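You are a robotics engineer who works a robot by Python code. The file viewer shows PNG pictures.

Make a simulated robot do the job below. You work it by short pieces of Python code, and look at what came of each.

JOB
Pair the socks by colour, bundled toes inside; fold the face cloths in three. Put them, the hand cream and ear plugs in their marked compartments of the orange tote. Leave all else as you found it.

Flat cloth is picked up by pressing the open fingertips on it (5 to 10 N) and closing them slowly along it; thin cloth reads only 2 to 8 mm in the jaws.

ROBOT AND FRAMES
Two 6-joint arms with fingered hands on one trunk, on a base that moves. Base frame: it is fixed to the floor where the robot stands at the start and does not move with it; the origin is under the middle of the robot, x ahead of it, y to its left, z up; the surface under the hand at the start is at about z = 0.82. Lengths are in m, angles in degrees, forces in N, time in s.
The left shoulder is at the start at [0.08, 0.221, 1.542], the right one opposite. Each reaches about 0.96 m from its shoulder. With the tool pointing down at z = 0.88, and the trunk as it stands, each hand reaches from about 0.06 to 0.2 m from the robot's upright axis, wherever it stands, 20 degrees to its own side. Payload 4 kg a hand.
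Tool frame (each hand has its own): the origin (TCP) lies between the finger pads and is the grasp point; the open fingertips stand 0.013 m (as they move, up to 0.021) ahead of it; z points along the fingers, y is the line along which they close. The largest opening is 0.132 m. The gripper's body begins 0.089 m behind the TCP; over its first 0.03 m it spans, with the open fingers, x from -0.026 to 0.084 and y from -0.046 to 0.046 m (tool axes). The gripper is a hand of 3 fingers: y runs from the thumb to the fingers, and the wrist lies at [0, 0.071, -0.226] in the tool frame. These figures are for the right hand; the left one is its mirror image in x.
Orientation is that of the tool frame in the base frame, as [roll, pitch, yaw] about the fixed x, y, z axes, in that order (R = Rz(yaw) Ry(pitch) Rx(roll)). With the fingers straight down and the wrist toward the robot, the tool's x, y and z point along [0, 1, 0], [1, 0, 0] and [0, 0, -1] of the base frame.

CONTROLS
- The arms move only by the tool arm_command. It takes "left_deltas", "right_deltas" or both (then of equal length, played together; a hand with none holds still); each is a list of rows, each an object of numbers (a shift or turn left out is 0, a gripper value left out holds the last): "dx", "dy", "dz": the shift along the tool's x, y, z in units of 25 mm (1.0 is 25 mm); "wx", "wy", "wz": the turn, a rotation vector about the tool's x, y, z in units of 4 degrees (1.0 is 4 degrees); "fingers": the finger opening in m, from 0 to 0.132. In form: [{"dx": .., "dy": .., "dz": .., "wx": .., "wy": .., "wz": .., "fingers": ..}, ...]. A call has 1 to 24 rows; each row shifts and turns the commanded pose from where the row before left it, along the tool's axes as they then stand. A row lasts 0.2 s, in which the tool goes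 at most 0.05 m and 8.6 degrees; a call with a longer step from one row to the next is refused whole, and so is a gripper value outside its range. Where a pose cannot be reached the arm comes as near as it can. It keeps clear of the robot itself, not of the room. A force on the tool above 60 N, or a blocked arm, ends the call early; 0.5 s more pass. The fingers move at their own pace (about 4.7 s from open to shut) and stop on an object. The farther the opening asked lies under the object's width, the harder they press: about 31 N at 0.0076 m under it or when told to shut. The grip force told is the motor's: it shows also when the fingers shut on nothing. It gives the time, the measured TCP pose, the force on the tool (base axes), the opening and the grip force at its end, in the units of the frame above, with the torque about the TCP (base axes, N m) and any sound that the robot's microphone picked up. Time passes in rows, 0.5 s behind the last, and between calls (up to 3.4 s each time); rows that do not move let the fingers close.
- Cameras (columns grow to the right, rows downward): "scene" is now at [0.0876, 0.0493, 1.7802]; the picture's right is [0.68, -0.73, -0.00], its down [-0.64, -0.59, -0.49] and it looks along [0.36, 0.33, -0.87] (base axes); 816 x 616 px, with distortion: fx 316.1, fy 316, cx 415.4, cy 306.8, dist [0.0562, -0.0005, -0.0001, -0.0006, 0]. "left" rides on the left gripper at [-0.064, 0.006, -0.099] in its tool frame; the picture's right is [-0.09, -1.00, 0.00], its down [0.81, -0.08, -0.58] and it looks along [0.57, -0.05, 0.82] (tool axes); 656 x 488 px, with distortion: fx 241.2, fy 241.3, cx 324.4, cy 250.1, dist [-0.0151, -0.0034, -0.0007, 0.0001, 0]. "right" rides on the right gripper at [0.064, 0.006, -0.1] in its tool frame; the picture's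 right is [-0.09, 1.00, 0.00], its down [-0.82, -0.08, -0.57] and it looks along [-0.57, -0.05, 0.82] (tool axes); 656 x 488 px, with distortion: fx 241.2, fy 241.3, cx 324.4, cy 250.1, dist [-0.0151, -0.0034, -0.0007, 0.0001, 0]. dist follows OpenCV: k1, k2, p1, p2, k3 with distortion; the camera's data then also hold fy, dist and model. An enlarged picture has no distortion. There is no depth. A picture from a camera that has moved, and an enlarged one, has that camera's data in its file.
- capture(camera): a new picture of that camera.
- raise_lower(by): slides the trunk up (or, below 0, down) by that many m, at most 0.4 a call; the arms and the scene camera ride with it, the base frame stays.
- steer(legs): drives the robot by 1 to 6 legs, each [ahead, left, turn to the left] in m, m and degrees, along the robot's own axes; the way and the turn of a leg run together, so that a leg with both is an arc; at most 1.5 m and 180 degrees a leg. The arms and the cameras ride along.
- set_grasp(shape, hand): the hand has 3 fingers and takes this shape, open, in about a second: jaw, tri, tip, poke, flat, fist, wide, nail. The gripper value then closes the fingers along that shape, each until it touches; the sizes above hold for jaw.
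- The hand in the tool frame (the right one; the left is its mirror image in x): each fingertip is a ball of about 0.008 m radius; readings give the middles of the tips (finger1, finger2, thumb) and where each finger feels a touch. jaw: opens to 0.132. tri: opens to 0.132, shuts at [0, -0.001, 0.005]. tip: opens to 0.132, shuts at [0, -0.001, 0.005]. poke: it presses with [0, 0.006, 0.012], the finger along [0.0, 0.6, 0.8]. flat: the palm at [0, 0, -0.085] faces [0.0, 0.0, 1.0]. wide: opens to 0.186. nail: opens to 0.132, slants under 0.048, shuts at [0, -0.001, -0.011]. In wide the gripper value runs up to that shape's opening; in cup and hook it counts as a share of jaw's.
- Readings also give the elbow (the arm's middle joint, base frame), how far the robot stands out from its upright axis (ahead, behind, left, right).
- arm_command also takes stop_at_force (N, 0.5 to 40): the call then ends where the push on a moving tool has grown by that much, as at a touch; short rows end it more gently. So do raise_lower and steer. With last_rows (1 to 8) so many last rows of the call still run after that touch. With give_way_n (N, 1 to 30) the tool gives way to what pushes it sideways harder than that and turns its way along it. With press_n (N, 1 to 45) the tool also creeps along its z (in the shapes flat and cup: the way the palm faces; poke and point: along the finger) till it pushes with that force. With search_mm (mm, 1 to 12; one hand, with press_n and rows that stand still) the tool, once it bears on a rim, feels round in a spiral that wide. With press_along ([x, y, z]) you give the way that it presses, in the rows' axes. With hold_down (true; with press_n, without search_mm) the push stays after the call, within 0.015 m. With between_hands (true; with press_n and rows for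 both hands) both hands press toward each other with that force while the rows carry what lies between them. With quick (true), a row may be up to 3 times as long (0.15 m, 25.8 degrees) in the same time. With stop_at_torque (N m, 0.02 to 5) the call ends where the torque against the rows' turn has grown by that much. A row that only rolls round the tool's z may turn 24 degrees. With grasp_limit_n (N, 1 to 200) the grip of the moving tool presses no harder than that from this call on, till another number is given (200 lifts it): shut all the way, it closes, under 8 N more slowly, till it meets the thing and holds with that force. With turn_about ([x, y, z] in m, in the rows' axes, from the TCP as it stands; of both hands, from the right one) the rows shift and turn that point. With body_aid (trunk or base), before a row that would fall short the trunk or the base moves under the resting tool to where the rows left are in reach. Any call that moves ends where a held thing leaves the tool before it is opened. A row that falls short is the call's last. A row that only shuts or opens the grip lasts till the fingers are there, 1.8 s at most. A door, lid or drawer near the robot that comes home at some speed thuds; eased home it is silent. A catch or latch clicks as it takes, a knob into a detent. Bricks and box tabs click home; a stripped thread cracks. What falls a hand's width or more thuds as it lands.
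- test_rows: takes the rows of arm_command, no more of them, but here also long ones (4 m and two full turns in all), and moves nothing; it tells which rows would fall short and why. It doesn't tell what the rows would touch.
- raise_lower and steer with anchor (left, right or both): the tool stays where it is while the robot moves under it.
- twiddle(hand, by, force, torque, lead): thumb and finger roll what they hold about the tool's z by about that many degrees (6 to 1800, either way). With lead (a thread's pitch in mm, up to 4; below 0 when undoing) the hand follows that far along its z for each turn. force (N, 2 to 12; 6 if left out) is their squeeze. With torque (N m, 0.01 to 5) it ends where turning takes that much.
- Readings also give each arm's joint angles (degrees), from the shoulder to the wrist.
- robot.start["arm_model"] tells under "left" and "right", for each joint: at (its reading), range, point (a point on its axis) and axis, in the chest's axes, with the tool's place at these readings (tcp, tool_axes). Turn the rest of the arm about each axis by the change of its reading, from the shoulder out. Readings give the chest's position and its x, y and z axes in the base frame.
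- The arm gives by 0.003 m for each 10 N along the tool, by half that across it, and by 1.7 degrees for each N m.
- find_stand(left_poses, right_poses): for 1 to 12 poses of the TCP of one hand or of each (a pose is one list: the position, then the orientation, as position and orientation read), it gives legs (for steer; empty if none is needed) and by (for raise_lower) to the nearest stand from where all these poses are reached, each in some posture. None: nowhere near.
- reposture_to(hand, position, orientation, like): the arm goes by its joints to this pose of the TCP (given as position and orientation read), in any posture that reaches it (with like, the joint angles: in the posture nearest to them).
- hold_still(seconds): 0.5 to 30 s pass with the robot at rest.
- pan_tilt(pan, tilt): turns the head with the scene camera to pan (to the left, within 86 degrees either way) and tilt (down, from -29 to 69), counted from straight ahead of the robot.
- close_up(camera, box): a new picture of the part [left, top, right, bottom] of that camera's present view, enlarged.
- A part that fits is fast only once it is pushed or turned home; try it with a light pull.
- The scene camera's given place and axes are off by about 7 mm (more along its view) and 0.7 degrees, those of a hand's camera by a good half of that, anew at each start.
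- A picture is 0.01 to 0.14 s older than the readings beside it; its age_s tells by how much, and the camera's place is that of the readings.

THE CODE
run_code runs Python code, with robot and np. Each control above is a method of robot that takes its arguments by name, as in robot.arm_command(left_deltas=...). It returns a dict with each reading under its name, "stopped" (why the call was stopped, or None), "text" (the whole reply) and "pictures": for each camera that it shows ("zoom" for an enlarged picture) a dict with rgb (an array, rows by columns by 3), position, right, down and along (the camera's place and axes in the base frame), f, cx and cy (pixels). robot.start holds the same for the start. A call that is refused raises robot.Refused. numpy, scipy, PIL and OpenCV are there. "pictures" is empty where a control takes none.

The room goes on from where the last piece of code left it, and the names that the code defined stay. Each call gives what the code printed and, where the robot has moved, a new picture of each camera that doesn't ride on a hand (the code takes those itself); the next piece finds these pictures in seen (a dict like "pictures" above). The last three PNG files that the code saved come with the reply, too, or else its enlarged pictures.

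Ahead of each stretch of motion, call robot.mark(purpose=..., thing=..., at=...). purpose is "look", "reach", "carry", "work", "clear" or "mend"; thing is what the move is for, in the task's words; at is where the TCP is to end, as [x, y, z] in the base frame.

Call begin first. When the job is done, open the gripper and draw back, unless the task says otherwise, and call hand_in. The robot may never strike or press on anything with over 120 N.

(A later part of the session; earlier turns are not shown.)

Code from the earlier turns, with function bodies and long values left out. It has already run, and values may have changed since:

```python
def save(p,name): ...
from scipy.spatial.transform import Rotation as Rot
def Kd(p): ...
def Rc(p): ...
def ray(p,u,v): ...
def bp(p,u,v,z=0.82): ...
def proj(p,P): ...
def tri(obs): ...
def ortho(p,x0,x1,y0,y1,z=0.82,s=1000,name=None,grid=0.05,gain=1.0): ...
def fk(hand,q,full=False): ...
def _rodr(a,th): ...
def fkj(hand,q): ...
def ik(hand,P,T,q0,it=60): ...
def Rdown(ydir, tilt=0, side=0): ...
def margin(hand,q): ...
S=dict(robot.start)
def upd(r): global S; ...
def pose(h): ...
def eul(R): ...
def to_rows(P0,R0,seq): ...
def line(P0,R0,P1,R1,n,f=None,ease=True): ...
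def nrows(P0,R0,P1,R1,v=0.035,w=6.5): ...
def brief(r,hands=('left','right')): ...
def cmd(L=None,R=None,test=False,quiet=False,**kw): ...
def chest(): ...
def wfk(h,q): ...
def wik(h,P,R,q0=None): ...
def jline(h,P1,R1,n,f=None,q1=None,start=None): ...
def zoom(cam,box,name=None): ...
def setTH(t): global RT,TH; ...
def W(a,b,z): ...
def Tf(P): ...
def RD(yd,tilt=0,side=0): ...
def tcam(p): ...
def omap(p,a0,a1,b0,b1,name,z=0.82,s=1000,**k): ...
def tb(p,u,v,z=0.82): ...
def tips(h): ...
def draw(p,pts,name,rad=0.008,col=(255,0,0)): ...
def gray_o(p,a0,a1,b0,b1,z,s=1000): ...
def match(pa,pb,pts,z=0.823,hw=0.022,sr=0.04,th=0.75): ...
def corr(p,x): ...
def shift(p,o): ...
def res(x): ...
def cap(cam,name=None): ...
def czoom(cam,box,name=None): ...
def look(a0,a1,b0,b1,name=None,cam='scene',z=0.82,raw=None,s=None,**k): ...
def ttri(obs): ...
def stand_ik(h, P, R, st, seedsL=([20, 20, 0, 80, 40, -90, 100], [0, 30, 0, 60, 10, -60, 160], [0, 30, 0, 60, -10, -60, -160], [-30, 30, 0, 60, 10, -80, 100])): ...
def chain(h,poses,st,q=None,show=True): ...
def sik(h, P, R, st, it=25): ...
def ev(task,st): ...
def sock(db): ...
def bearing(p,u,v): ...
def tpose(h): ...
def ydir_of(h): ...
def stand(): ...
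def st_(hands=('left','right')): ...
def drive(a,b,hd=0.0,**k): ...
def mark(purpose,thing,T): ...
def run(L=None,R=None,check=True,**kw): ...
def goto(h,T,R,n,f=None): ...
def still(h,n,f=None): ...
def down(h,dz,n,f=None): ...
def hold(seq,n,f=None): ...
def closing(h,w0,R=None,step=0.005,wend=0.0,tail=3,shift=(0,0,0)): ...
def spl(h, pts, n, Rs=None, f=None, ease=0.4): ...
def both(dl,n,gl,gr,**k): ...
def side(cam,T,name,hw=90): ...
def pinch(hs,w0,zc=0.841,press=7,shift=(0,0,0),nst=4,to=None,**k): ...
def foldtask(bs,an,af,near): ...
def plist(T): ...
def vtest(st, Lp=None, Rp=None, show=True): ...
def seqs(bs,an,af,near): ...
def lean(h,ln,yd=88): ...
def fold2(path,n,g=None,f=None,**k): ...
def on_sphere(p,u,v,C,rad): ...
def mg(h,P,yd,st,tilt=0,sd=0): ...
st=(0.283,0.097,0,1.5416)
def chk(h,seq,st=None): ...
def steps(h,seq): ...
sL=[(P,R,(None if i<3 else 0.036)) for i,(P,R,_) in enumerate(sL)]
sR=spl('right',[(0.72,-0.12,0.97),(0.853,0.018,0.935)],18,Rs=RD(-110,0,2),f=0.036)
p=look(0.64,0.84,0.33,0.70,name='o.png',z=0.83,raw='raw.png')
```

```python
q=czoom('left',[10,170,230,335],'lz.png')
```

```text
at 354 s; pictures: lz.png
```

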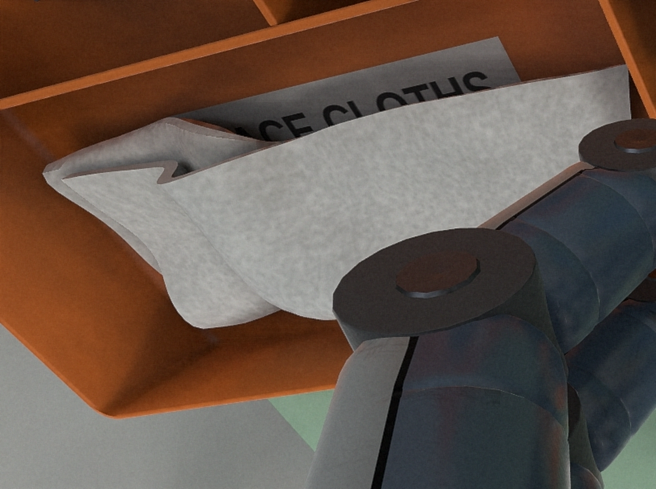

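```python
print(ttri([(q,165,181),(p,322,238)]),ttri([(q,173,163),(p,298,242)]),ttri([(q,63,180),(p,216,224)]),ttri([(q,44,174),(p,197,218)]),ttri([(q,628,66),(p,650,314)]),ttri([(q,172,118),(p,352,236)]))
```

```text
(array([0.7587, 0.5765, 0.8605]), array([0.0008, 0.0008])) (array([0.762 , 0.5968, 0.8415]), array([0., 0.])) (array([0.7651, 0.6425, 0.8462]), array([0.0014, 0.0014])) (array([0.7687, 0.6559, 0.8422]), array([0.0012, 0.0012])) (array([0.7557, 0.4039, 0.8264]), array([0.0005, 0.0005])) (array([0.7742, 0.5718, 0.844 ]), array([0.0055, 0.0055]))
at 354 s; pictures: none, as the robot has not moved
```

```python
mark('mend','pale face cloth (hump)',(0.728,0.62,0.846))
s=spl('left',[(0.735,0.42,0.95),(0.729,0.535,0.905),(0.728,0.556,0.862)],13,Rs=RD(92),f=0.0)
print(chk('left',s),steps('left',s))
r=run(s,None,grasp_limit_n=8)
P,R=pose('left')
P1=W(0.728,0.562,0.848);P2=W(0.730,0.615,0.848)
s=line(P,R,P1,R,2,None,ease=False);s=hold(s,2)+line(P1,R,P2,R,9,None)
r=run(s,None,press_n=2.5)
pl=cap('left','l.png')
p=look(0.64,0.84,0.33,0.70,name='o.png',z=0.835,raw='raw.png')
```

```text
[10, 9, 8, 7, 6, 5, 5, 5, 6, 7, 9, 12, 16] (np.float64(0.03), np.float64(2.1))
t: 358.0 | left joints allow a turn about the tool's z of: [240.0, -110.0]
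left T [0.7273 0.5564 0.8611] yd 92.3 z [ 0.  0. -1.] F [-0.3 -0.5 -0.1] w 0.0 g 7.4 q [35.1, 19.0, 0.0, 58.4, 33.3, -100.0, 56.1]
t: 361.4 | left joints allow a turn about the tool's z of: [40.0, -110.0]
left T [0.7305 0.6127 0.8498] yd 92.2 z [ 0. -0. -1.] F [-0.2 -4.6  2.9] w 0.0 g 8.8 q [40.1, 29.1, 0.0, 40.3, 30.8, -95.8, 47.8]
at 361 s; pictures: scene, l.png, raw.png, o.png
```

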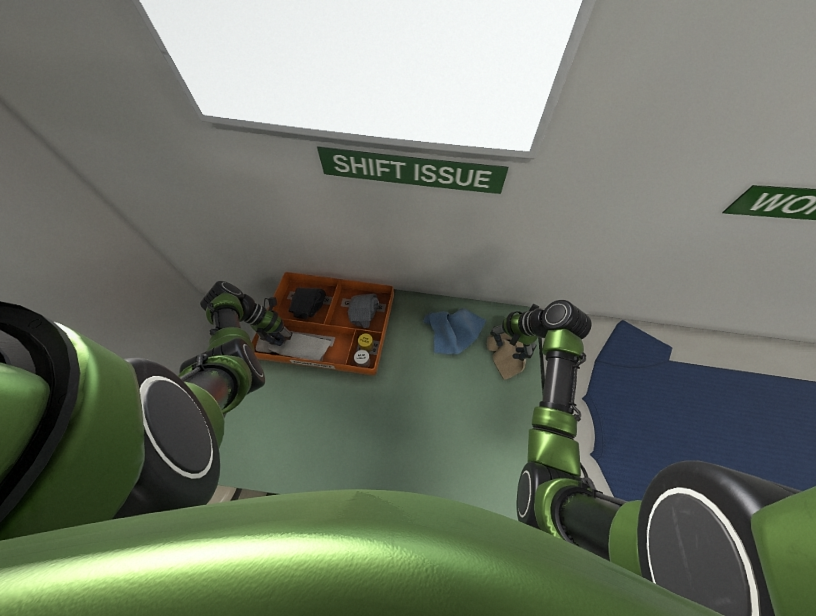

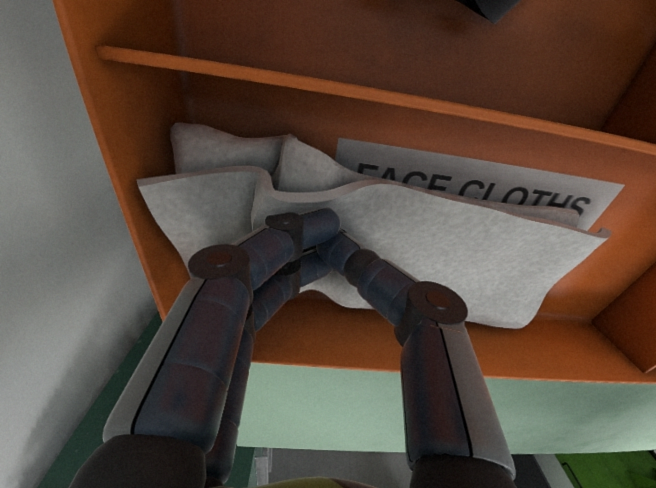

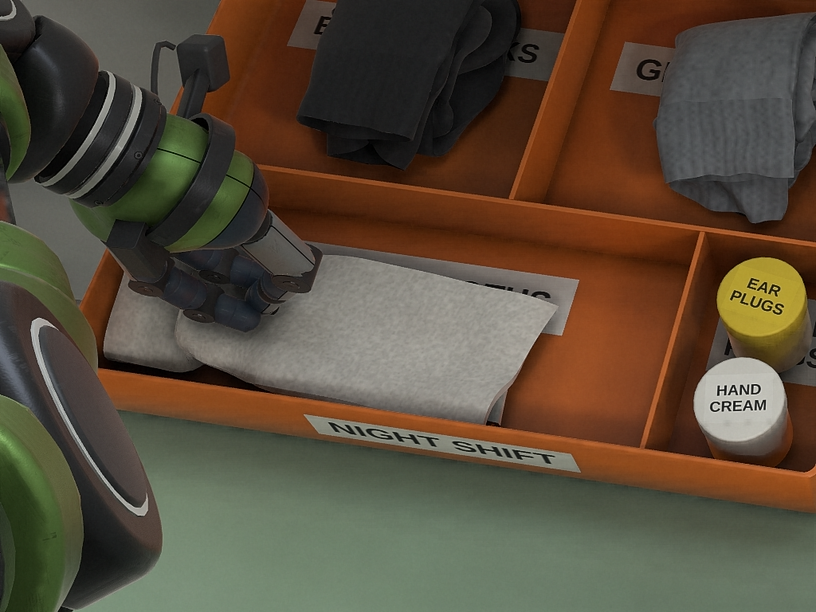

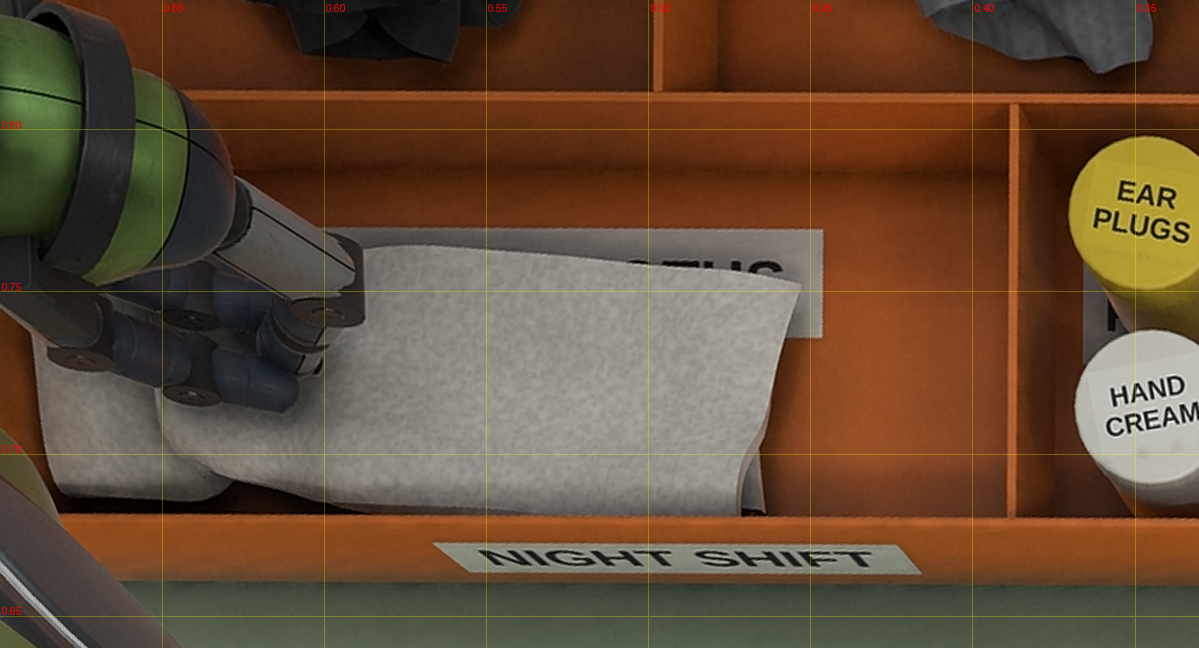

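```python
mark('mend','pale face cloth (slid left)',(0.735,0.555,0.848))
P,R=pose('left')
P2=W(0.736,0.553,0.8495)
s=line(P,R,P2,R,10,None)
r=run(s,None,press_n=2.5)
pl=cap('left','l.png')
p=look(0.64,0.84,0.33,0.70,name='o.png',z=0.835,raw='raw.png')
```

```text
t: 364.0 | left joints allow a turn about the tool's z of: [240.0, -110.0]
left T [0.7358 0.5548 0.8475] yd 92.3 z [ 0.  0. -1.] F [0.3 2.4 1.5] w 0.0 g 7.7 q [34.4, 21.4, 0.0, 52.5, 33.2, -96.5, 54.7]
at 364 s; pictures: scene, l.png, raw.png, o.png
```

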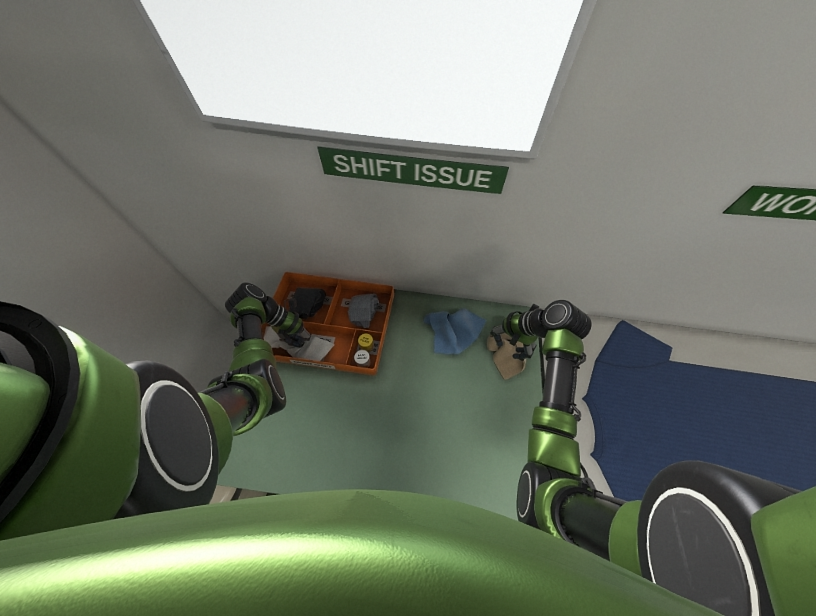

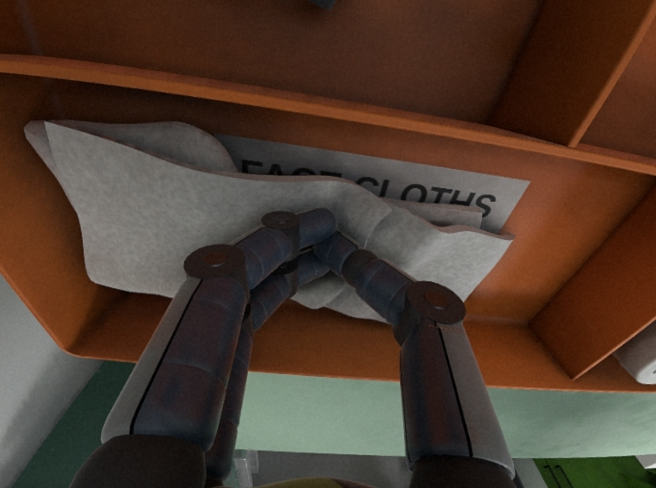

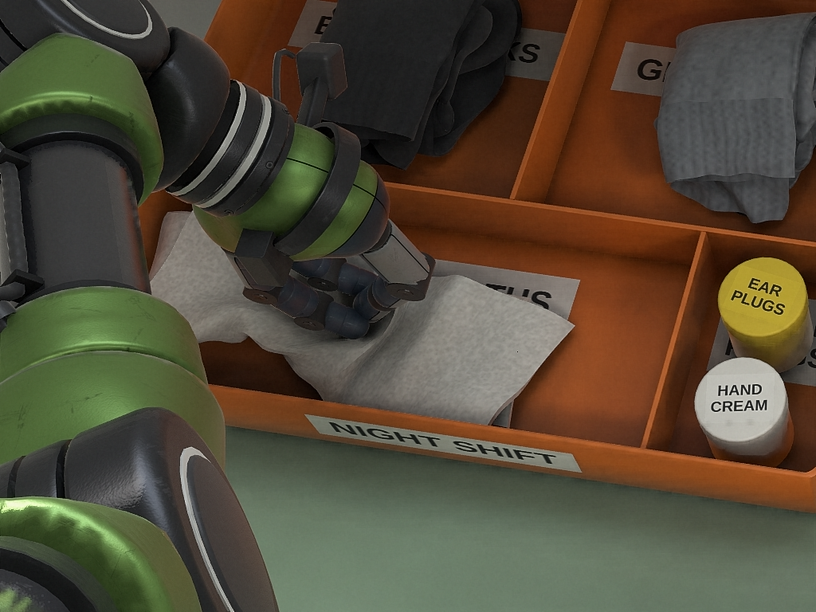

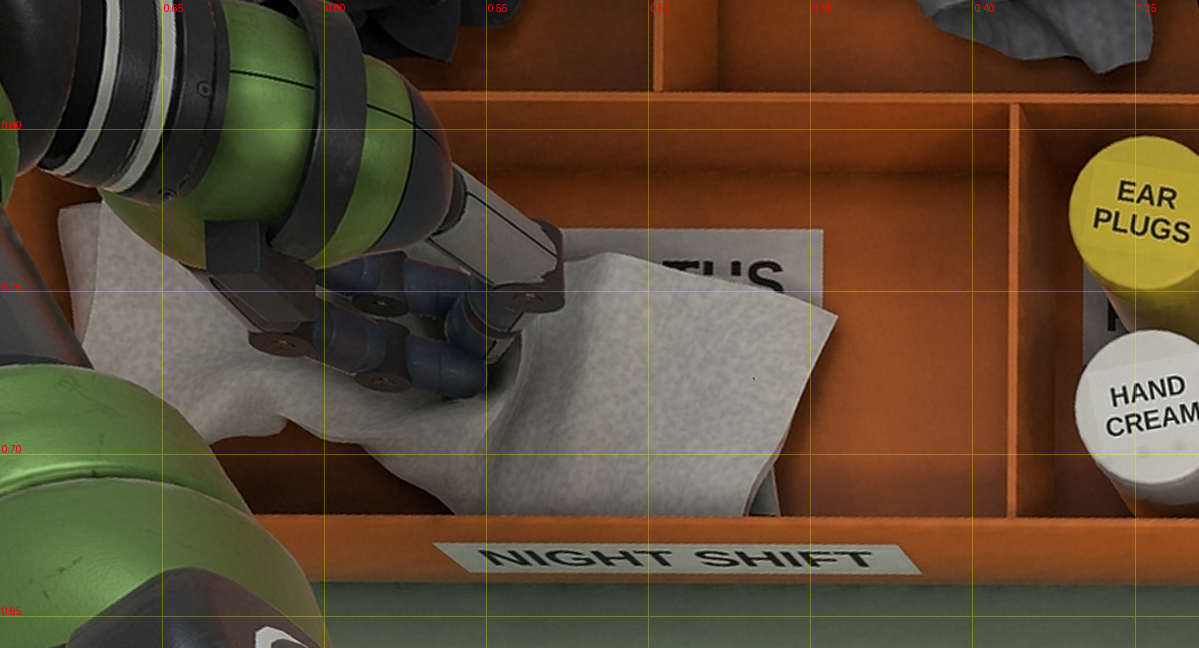

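```python
mark('mend','pale face cloth (ruck)',(0.712,0.483,0.85))
s=spl('left',[(0.735,0.556,0.868),(0.728,0.535,0.888),(0.715,0.495,0.88),(0.712,0.484,0.854)],9,Rs=RD(84),f=0.0)
print(chk('left',s),steps('left',s))
r=run(s,None)
pl=cap('left','l.png')
p=look(0.64,0.84,0.33,0.70,name='o.png',z=0.835,raw='raw.png')
```

```text
[17, 14, 12, 10, 10, 10, 10, 12, 14] (np.float64(0.017), np.float64(1.1))
t: 366.5 | left joints allow a turn about the tool's z of: [50.0, -110.0]
left T [0.7116 0.4837 0.8534] yd 83.9 z [-0.  0. -1.] F [ 0.   0.  -0.8] w 0.0 g 8.8 q [27.7, 11.7, 0.0, 67.5, 32.9, -102.0, 56.3]
at 366 s; pictures: scene, l.png, raw.png, o.png
```

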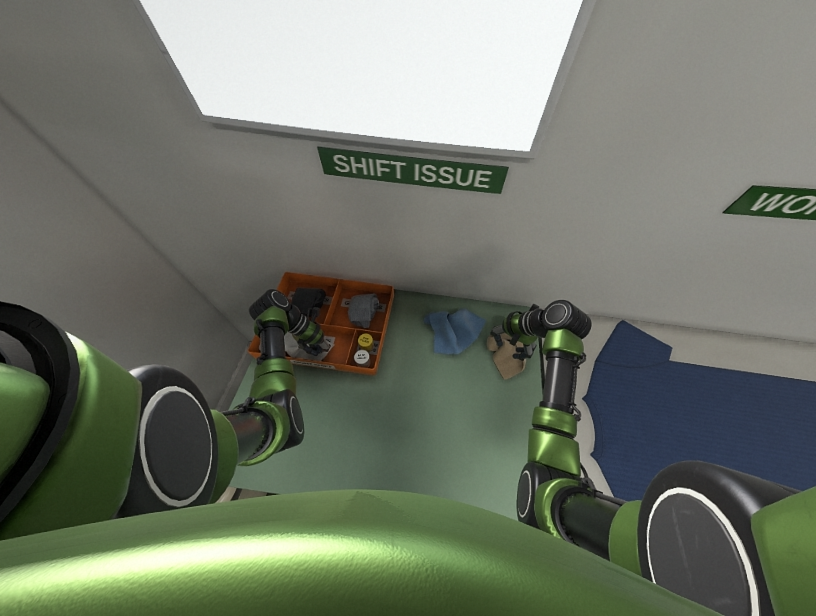

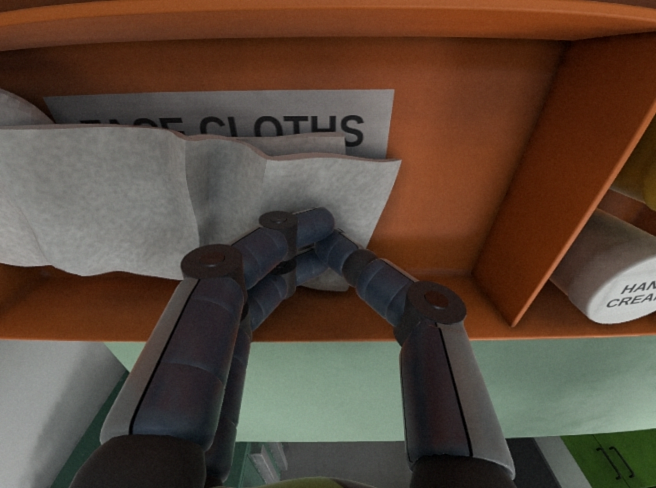

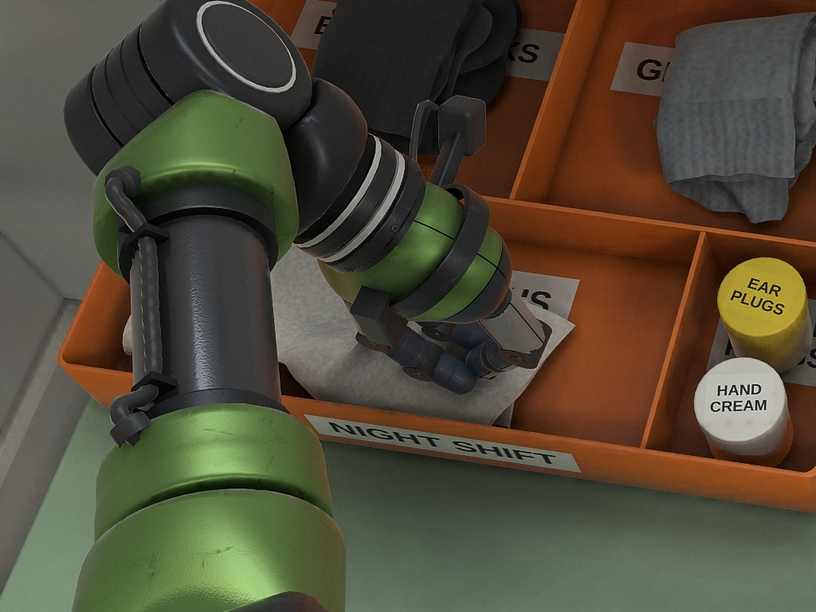

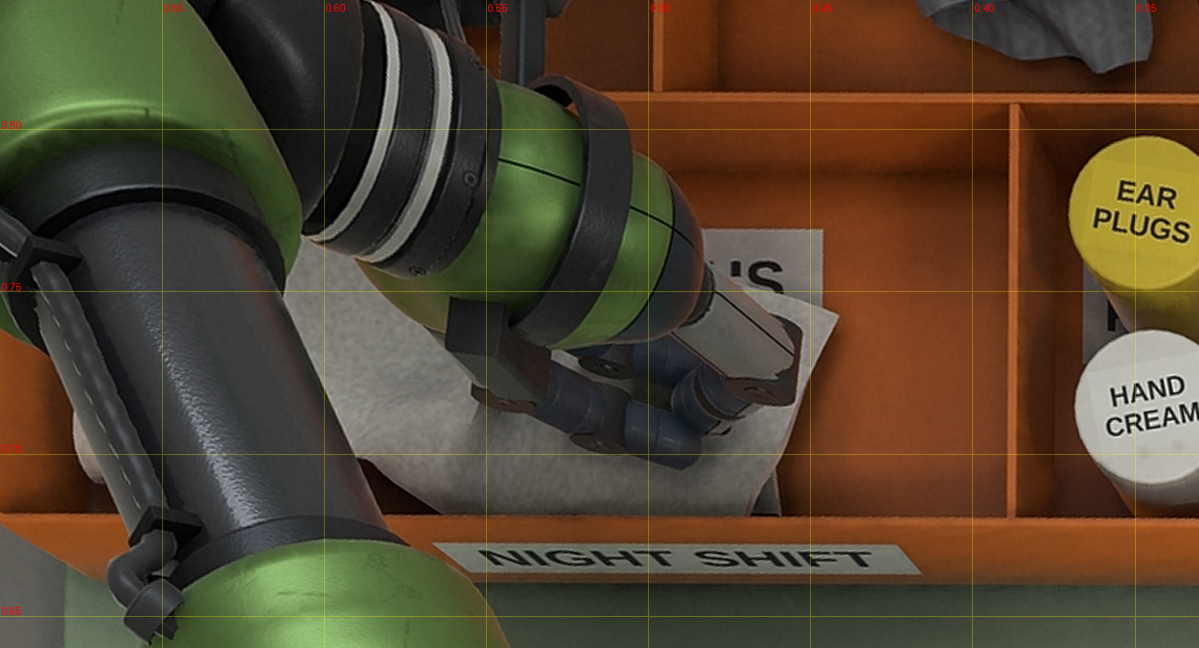

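```python
mark('mend','pale face cloth (ruck)',(0.735,0.420,0.846))
P,R=pose('left')
P1=W(0.712,0.486,0.845);P2=W(0.735,0.421,0.845)
s=line(P,R,P1,R,1,None,ease=False);s=hold(s,4)+line(P1,R,P2,RD(98),14,None)
r=run(s,None,press_n=3)
pl=cap('left','l.png')
p=look(0.64,0.84,0.33,0.70,name='o.png',z=0.835,raw='raw.png')
```

```text
t: 370.8 | left_touch: [-, -, [0.001, -0.0432, -0.0282]] | left joints allow a turn about the tool's z of: [260.0, -80.0]
left T [0.7346 0.4232 0.8392] yd 98.1 z [ 0.01 -0.   -1.  ] F [-4.2  6.7  6.3] w 0.0 g 8.2 q [20.1, 9.0, 0.0, 68.3, 39.2, -87.8, 72.3]
at 372 s; pictures: scene, l.png, raw.png, o.png
```

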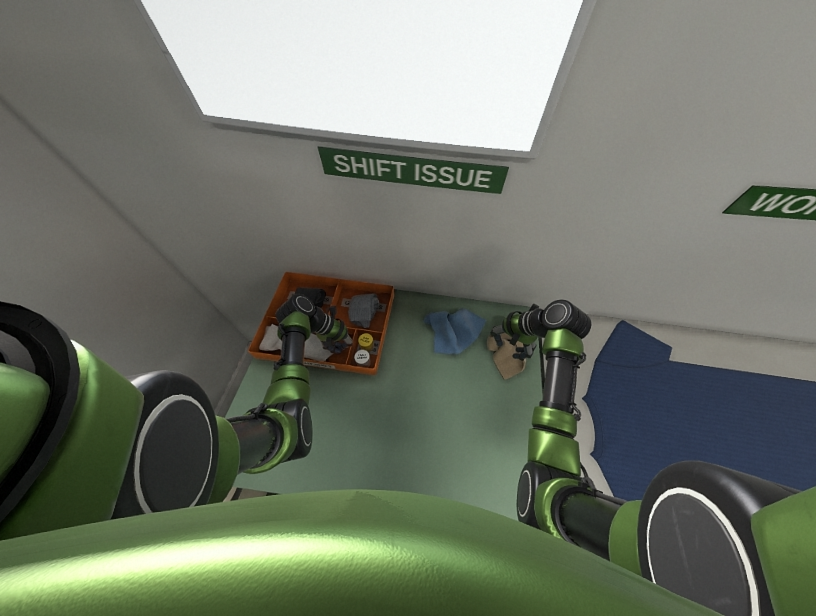

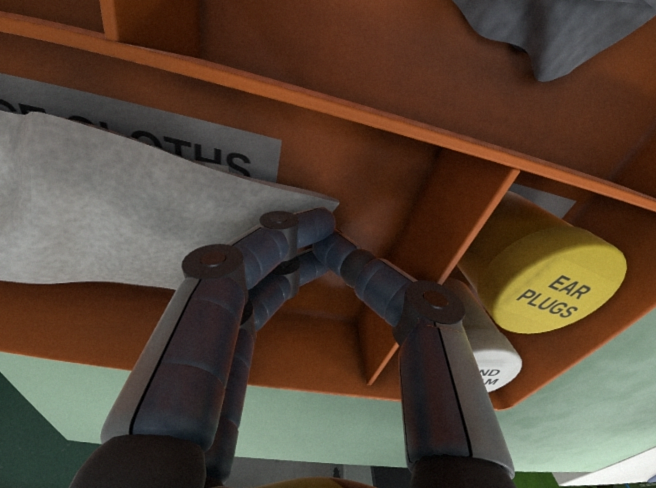

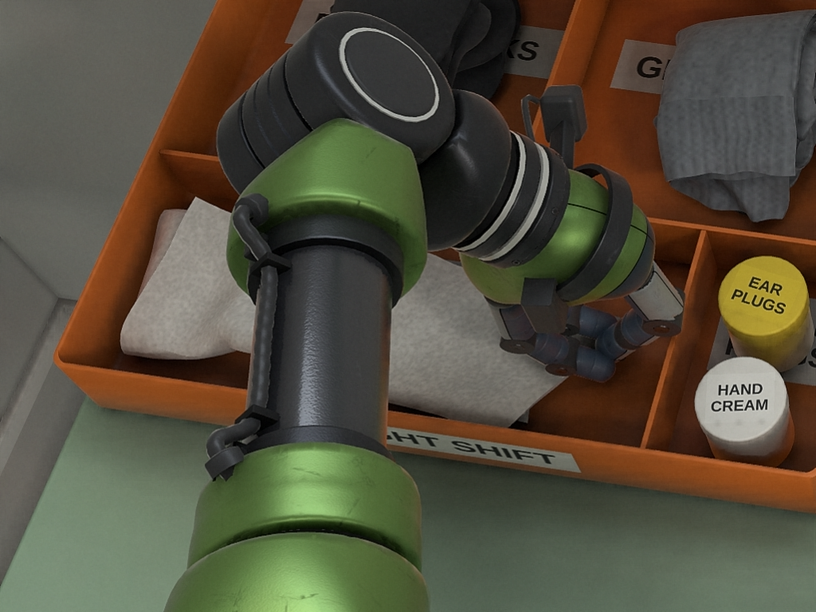

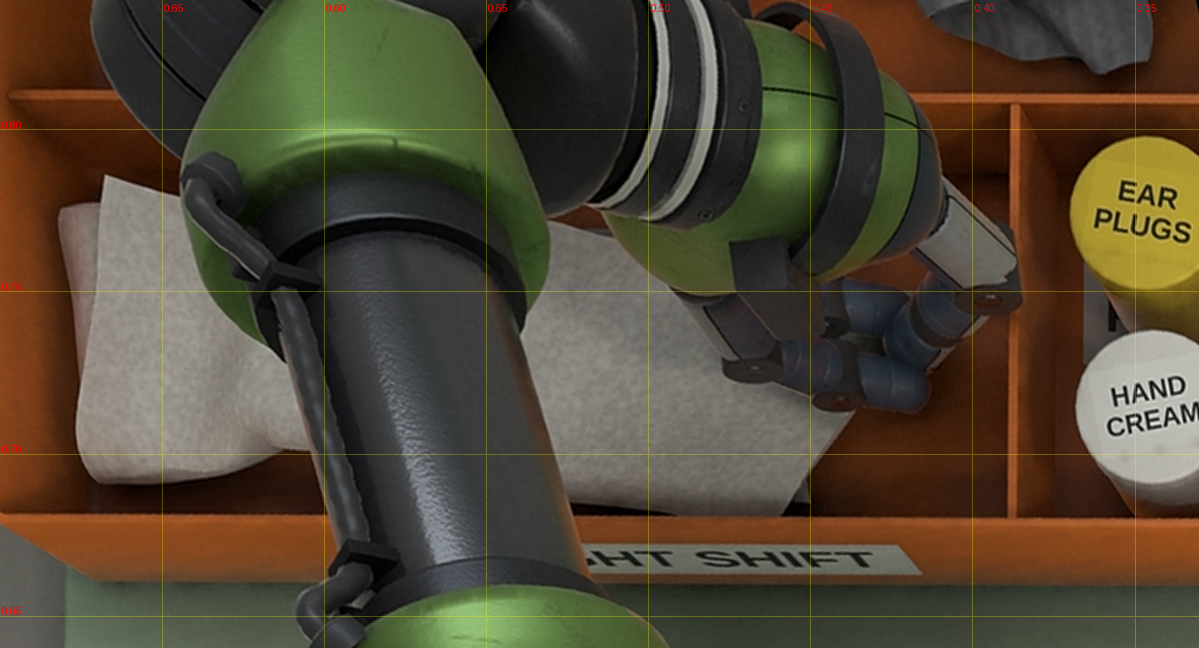

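```python
mark('mend','pale face cloth (pinch its end)',(0.714,0.462,0.868))
s=spl('left',[(0.733,0.428,0.848),(0.728,0.44,0.868),(0.716,0.462,0.872)],8,Rs=RD(86),f=0.06)
s=[(P,R,(0.0 if i<2 else 0.06)) for i,(P,R,_) in enumerate(s)]
s=hold(s,3,0.06)
r=run(s,None,grasp_limit_n=200)
pl=cap('left','l.png')
p=look(0.64,0.84,0.33,0.70,name='o.png',z=0.83,raw='raw.png')
```

```text
t: 374.7 | left_mean force: [-0.14, -0.65, -0.93] | right_mean force: [-0.12, -0.17, -0.19] | left joints allow a turn about the tool's z of: [30.0, -100.0]
left T [0.7167 0.4589 0.8693] yd 86.1 z [-0. -0. -1.] F [-0.2 -0.8 -0.9] w 0.0594 g 0.0 q [24.8, 9.6, 0.0, 72.9, 35.3, -102.2, 62.7]
at 375 s; pictures: scene, l.png, raw.png, o.png
```

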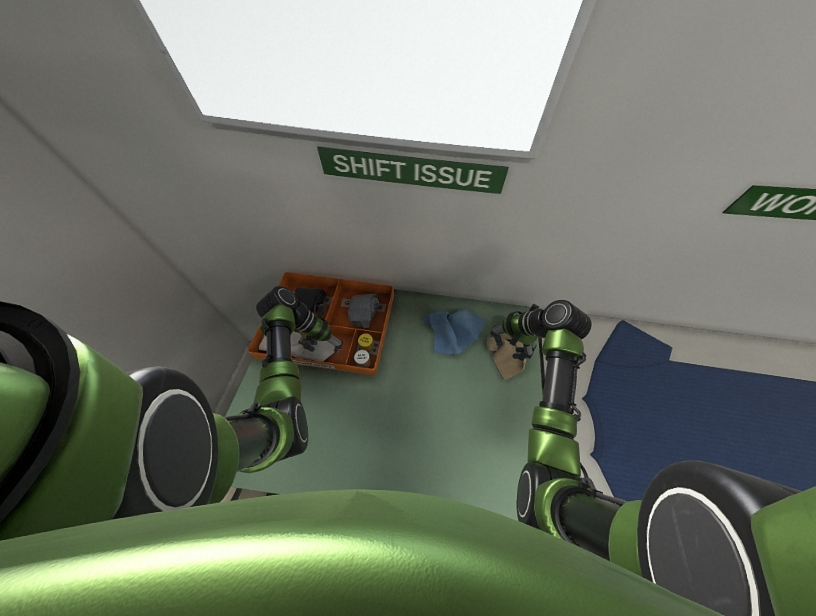

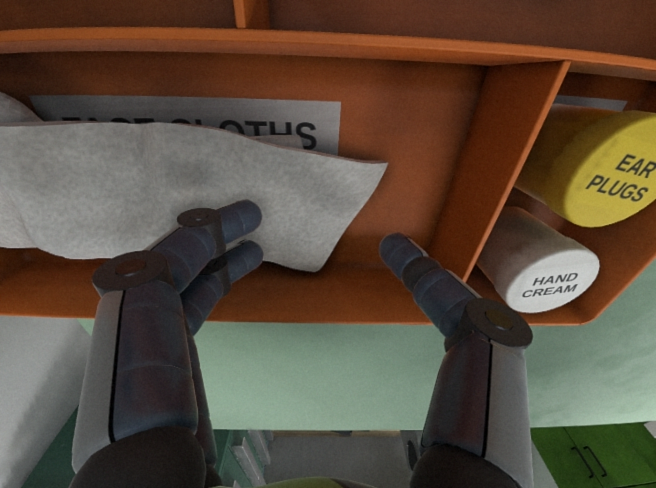

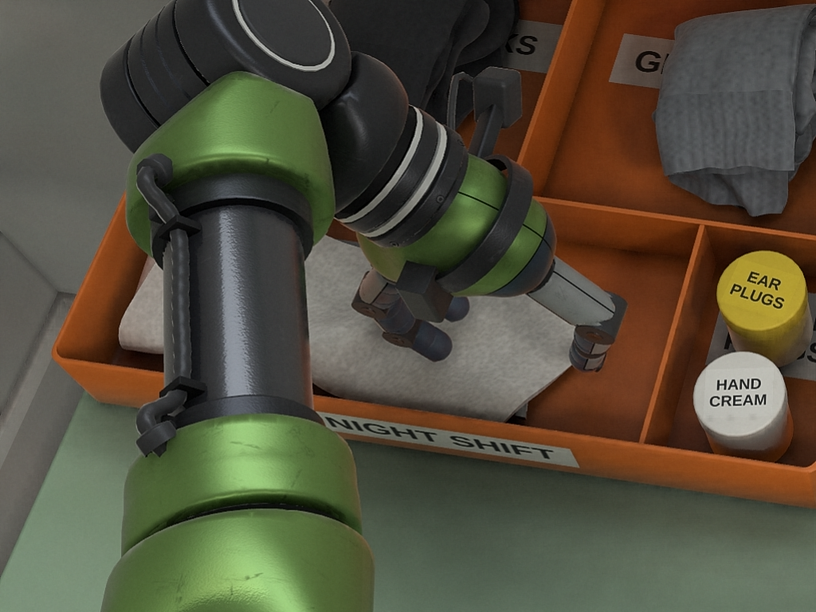

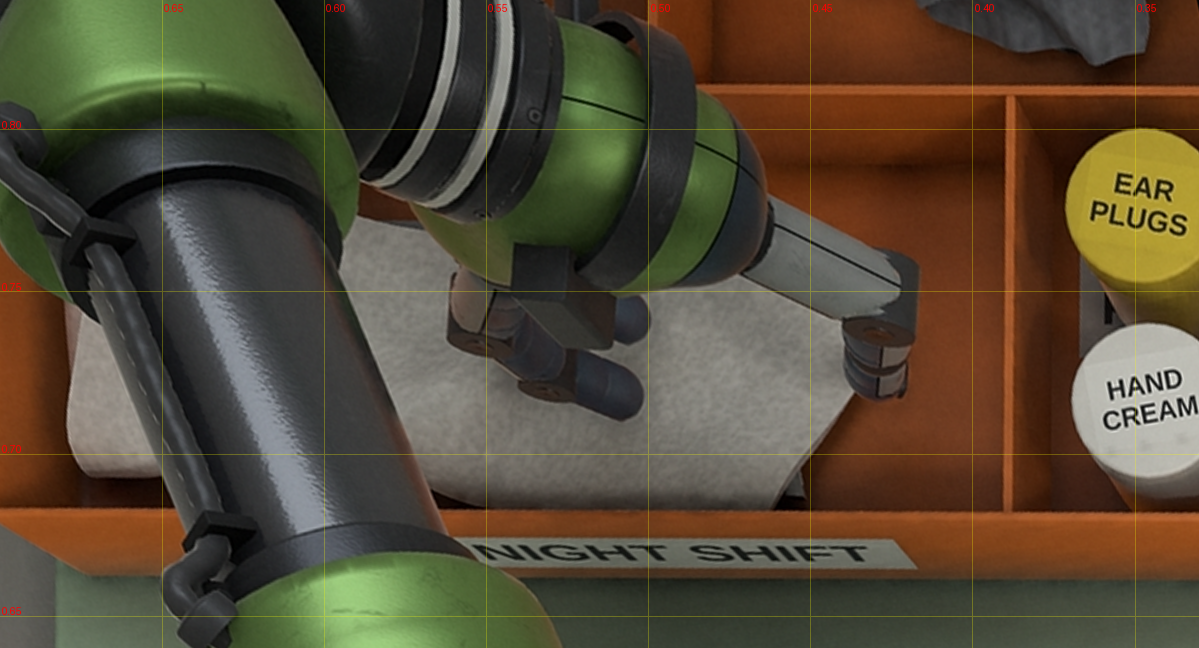

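```python
mark('mend','pale face cloth (pinch its end)',(0.713,0.50,0.842))
P,R=pose('left')
P1=W(0.712,0.472,0.847);R1=RD(87,7)
s=line(P,R,P1,R1,4,0.068)
r=run(s,None,grasp_limit_n=200)
P1=W(0.712,0.472,0.844)
s=hold(line(*pose('left'),P1,R1,1,None,ease=False),3)
ws=np.linspace(0.063,0.013,11)
for i,w in enumerate(ws):
    t=(i+1)/len(ws);s.append((P1+W(0.0015,0.027,0)*t,RD(87,7+8*t),float(w)))
s=hold(s,2,0.0)
print(chk('left',s))
r=run(s,None,press_n=4,grasp_limit_n=14)
pl=cap('left','l.png')
q=czoom('left',[200,130,460,325],'lz.png')
p=look(0.64,0.84,0.33,0.70,z=0.83,raw='raw.png')
```

```text
t: 376.0 | left joints allow a turn about the tool's z of: [250.0, -100.0]
left T [0.7118 0.472  0.8474] yd 86.8 z [ 0.01  0.12 -0.99] F [-0.1 -0.6 -0.4] w 0.0674 g 0.1 q [23.3, 8.0, 0.0, 72.4, 29.3, -95.8, 62.3]
[20, 20, 20, 20, 21, 21, 21, 22, 22, 22, 22, 23, 23, 23, 24, 24, 24]
t: 380.0 | left_mean force: [-0.2, -2.29, 3.02] | right_mean force: [-0.15, -0.14, -0.22] | left joints allow a turn about the tool's z of: [250.0, -100.0]
left T [0.7138 0.4989 0.8431] yd 86.8 z [ 0.02  0.26 -0.97] F [-0.5 -2.4  3.6] w 0.0158 g 14.9 q [22.7, 7.5, 0.0, 72.9, 22.4, -91.5, 62.2]
at 380 s; pictures: scene, l.png, lz.png, raw.png
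```

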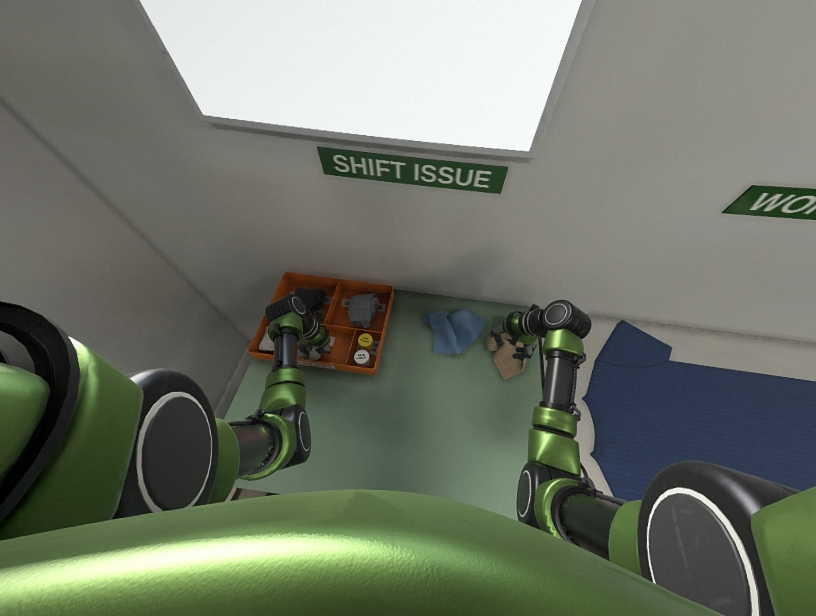

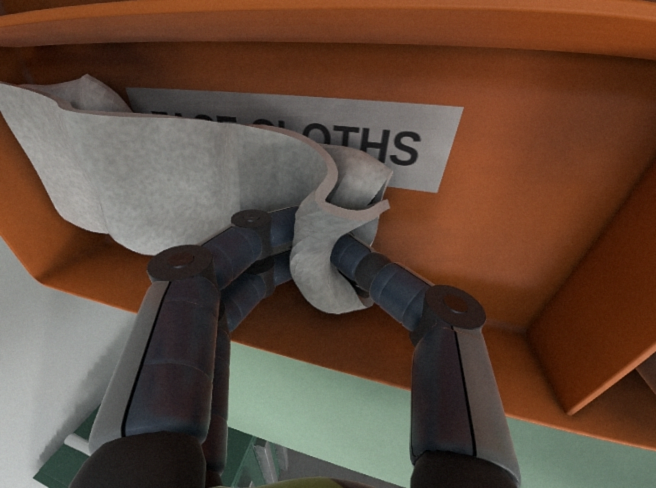

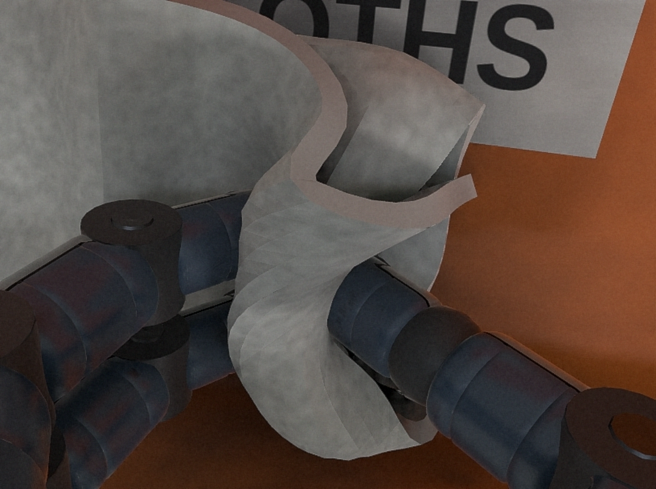

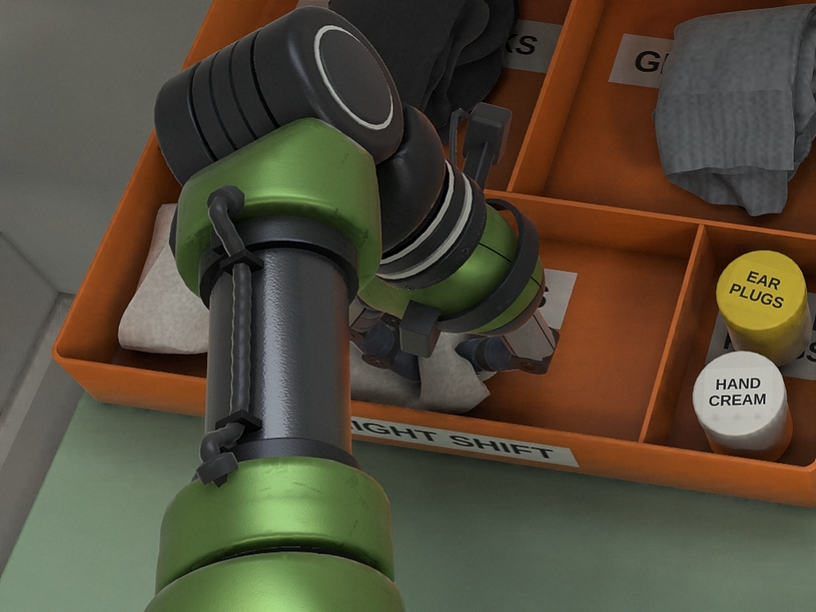

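```python
mark('mend','pale face cloth (straighten)',(0.732,0.595,1.0))
s=spl('left',[(0.717,0.502,0.875),(0.726,0.54,0.945),(0.732,0.59,1.0)],11,Rs=[RD(88,16),RD(90,20,-3),RD(92,24,-5)])
print(chk('left',s),steps('left',s))
r=run(s,None)
pl=cap('left','l.png')
p=look(0.62,0.86,0.38,0.74,z=0.87,raw='raw.png')
```

```text
[22, 20, 18, 16, 14, 13, 11, 9, 8, 7, 6] (np.float64(0.021), np.float64(1.3))
t: 382.7 | left joints allow a turn about the tool's z of: [10.0, -100.0]
left T [0.7323 0.5909 0.9983] yd 92.1 z [ 0.07  0.41 -0.91] F [-0.2 -0.9 -1.1] w 0.0123 g 13.8 q [29.0, 9.9, 0.0, 95.6, 16.8, -108.8, 65.4]
at 383 s; pictures: scene, l.png, raw.png
```

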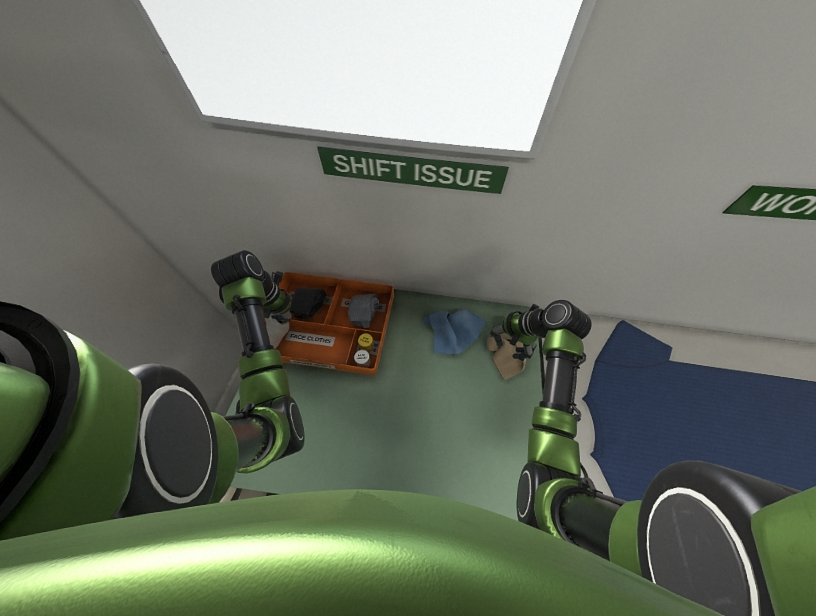

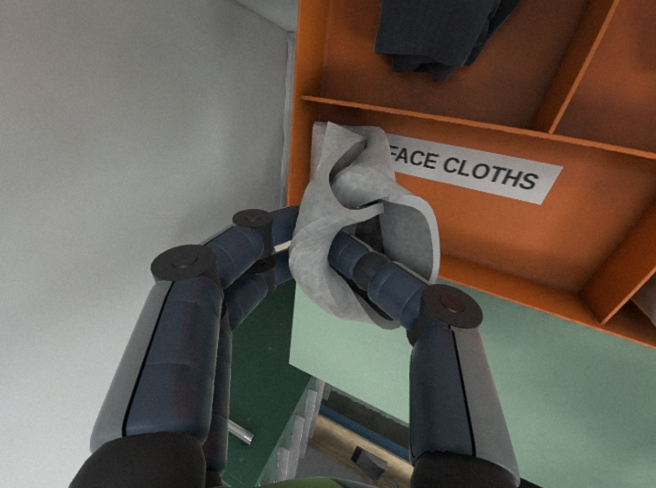

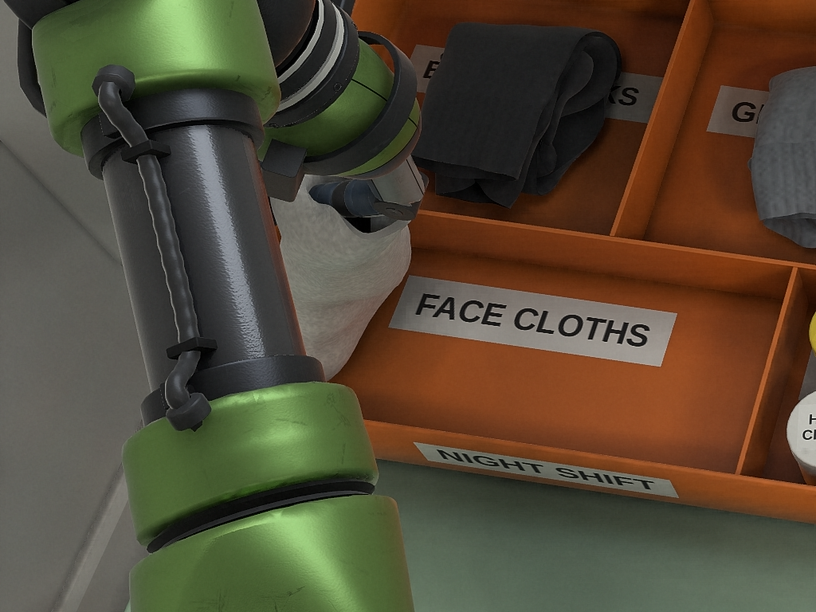

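```python
q=czoom('left',[250,100,470,340],'lz.png')
```

```text
at 383 s; pictures: lz.png
```

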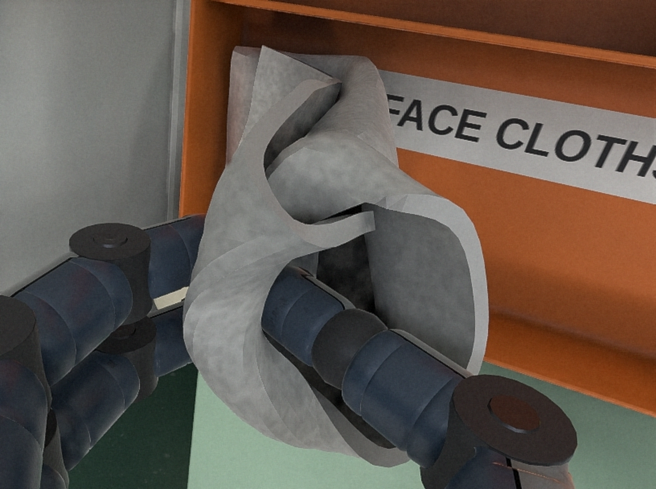

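```python
mark('mend','pale face cloth (lay flat)',(0.733,0.45,0.866))
s=spl('left',[(0.733,0.54,0.945),(0.733,0.485,0.892),(0.733,0.450,0.868)],14,Rs=[RD(92,22,-3),RD(91,18),RD(90,14)])
print(chk('left',s),steps('left',s))
r=run(s,None)
pl=cap('left','l.png')
p=look(0.64,0.84,0.33,0.70,name='o.png',z=0.83,raw='raw.png')
```

```text
[8, 9, 10, 11, 13, 14, 16, 17, 18, 20, 21, 22, 23, 23] (np.float64(0.017), np.float64(1.3))
t: 386.1 | left joints allow a turn about the tool's z of: [60.0, -90.0]
left T [0.7331 0.4499 0.868 ] yd 89.9 z [ 0.01  0.24 -0.97] F [-0.  -0.1 -0.8] w 0.0122 g 13.6 q [16.0, 6.8, 0.0, 78.1, 24.9, -92.0, 72.8]
at 386 s; pictures: scene, l.png, raw.png, o.png
```

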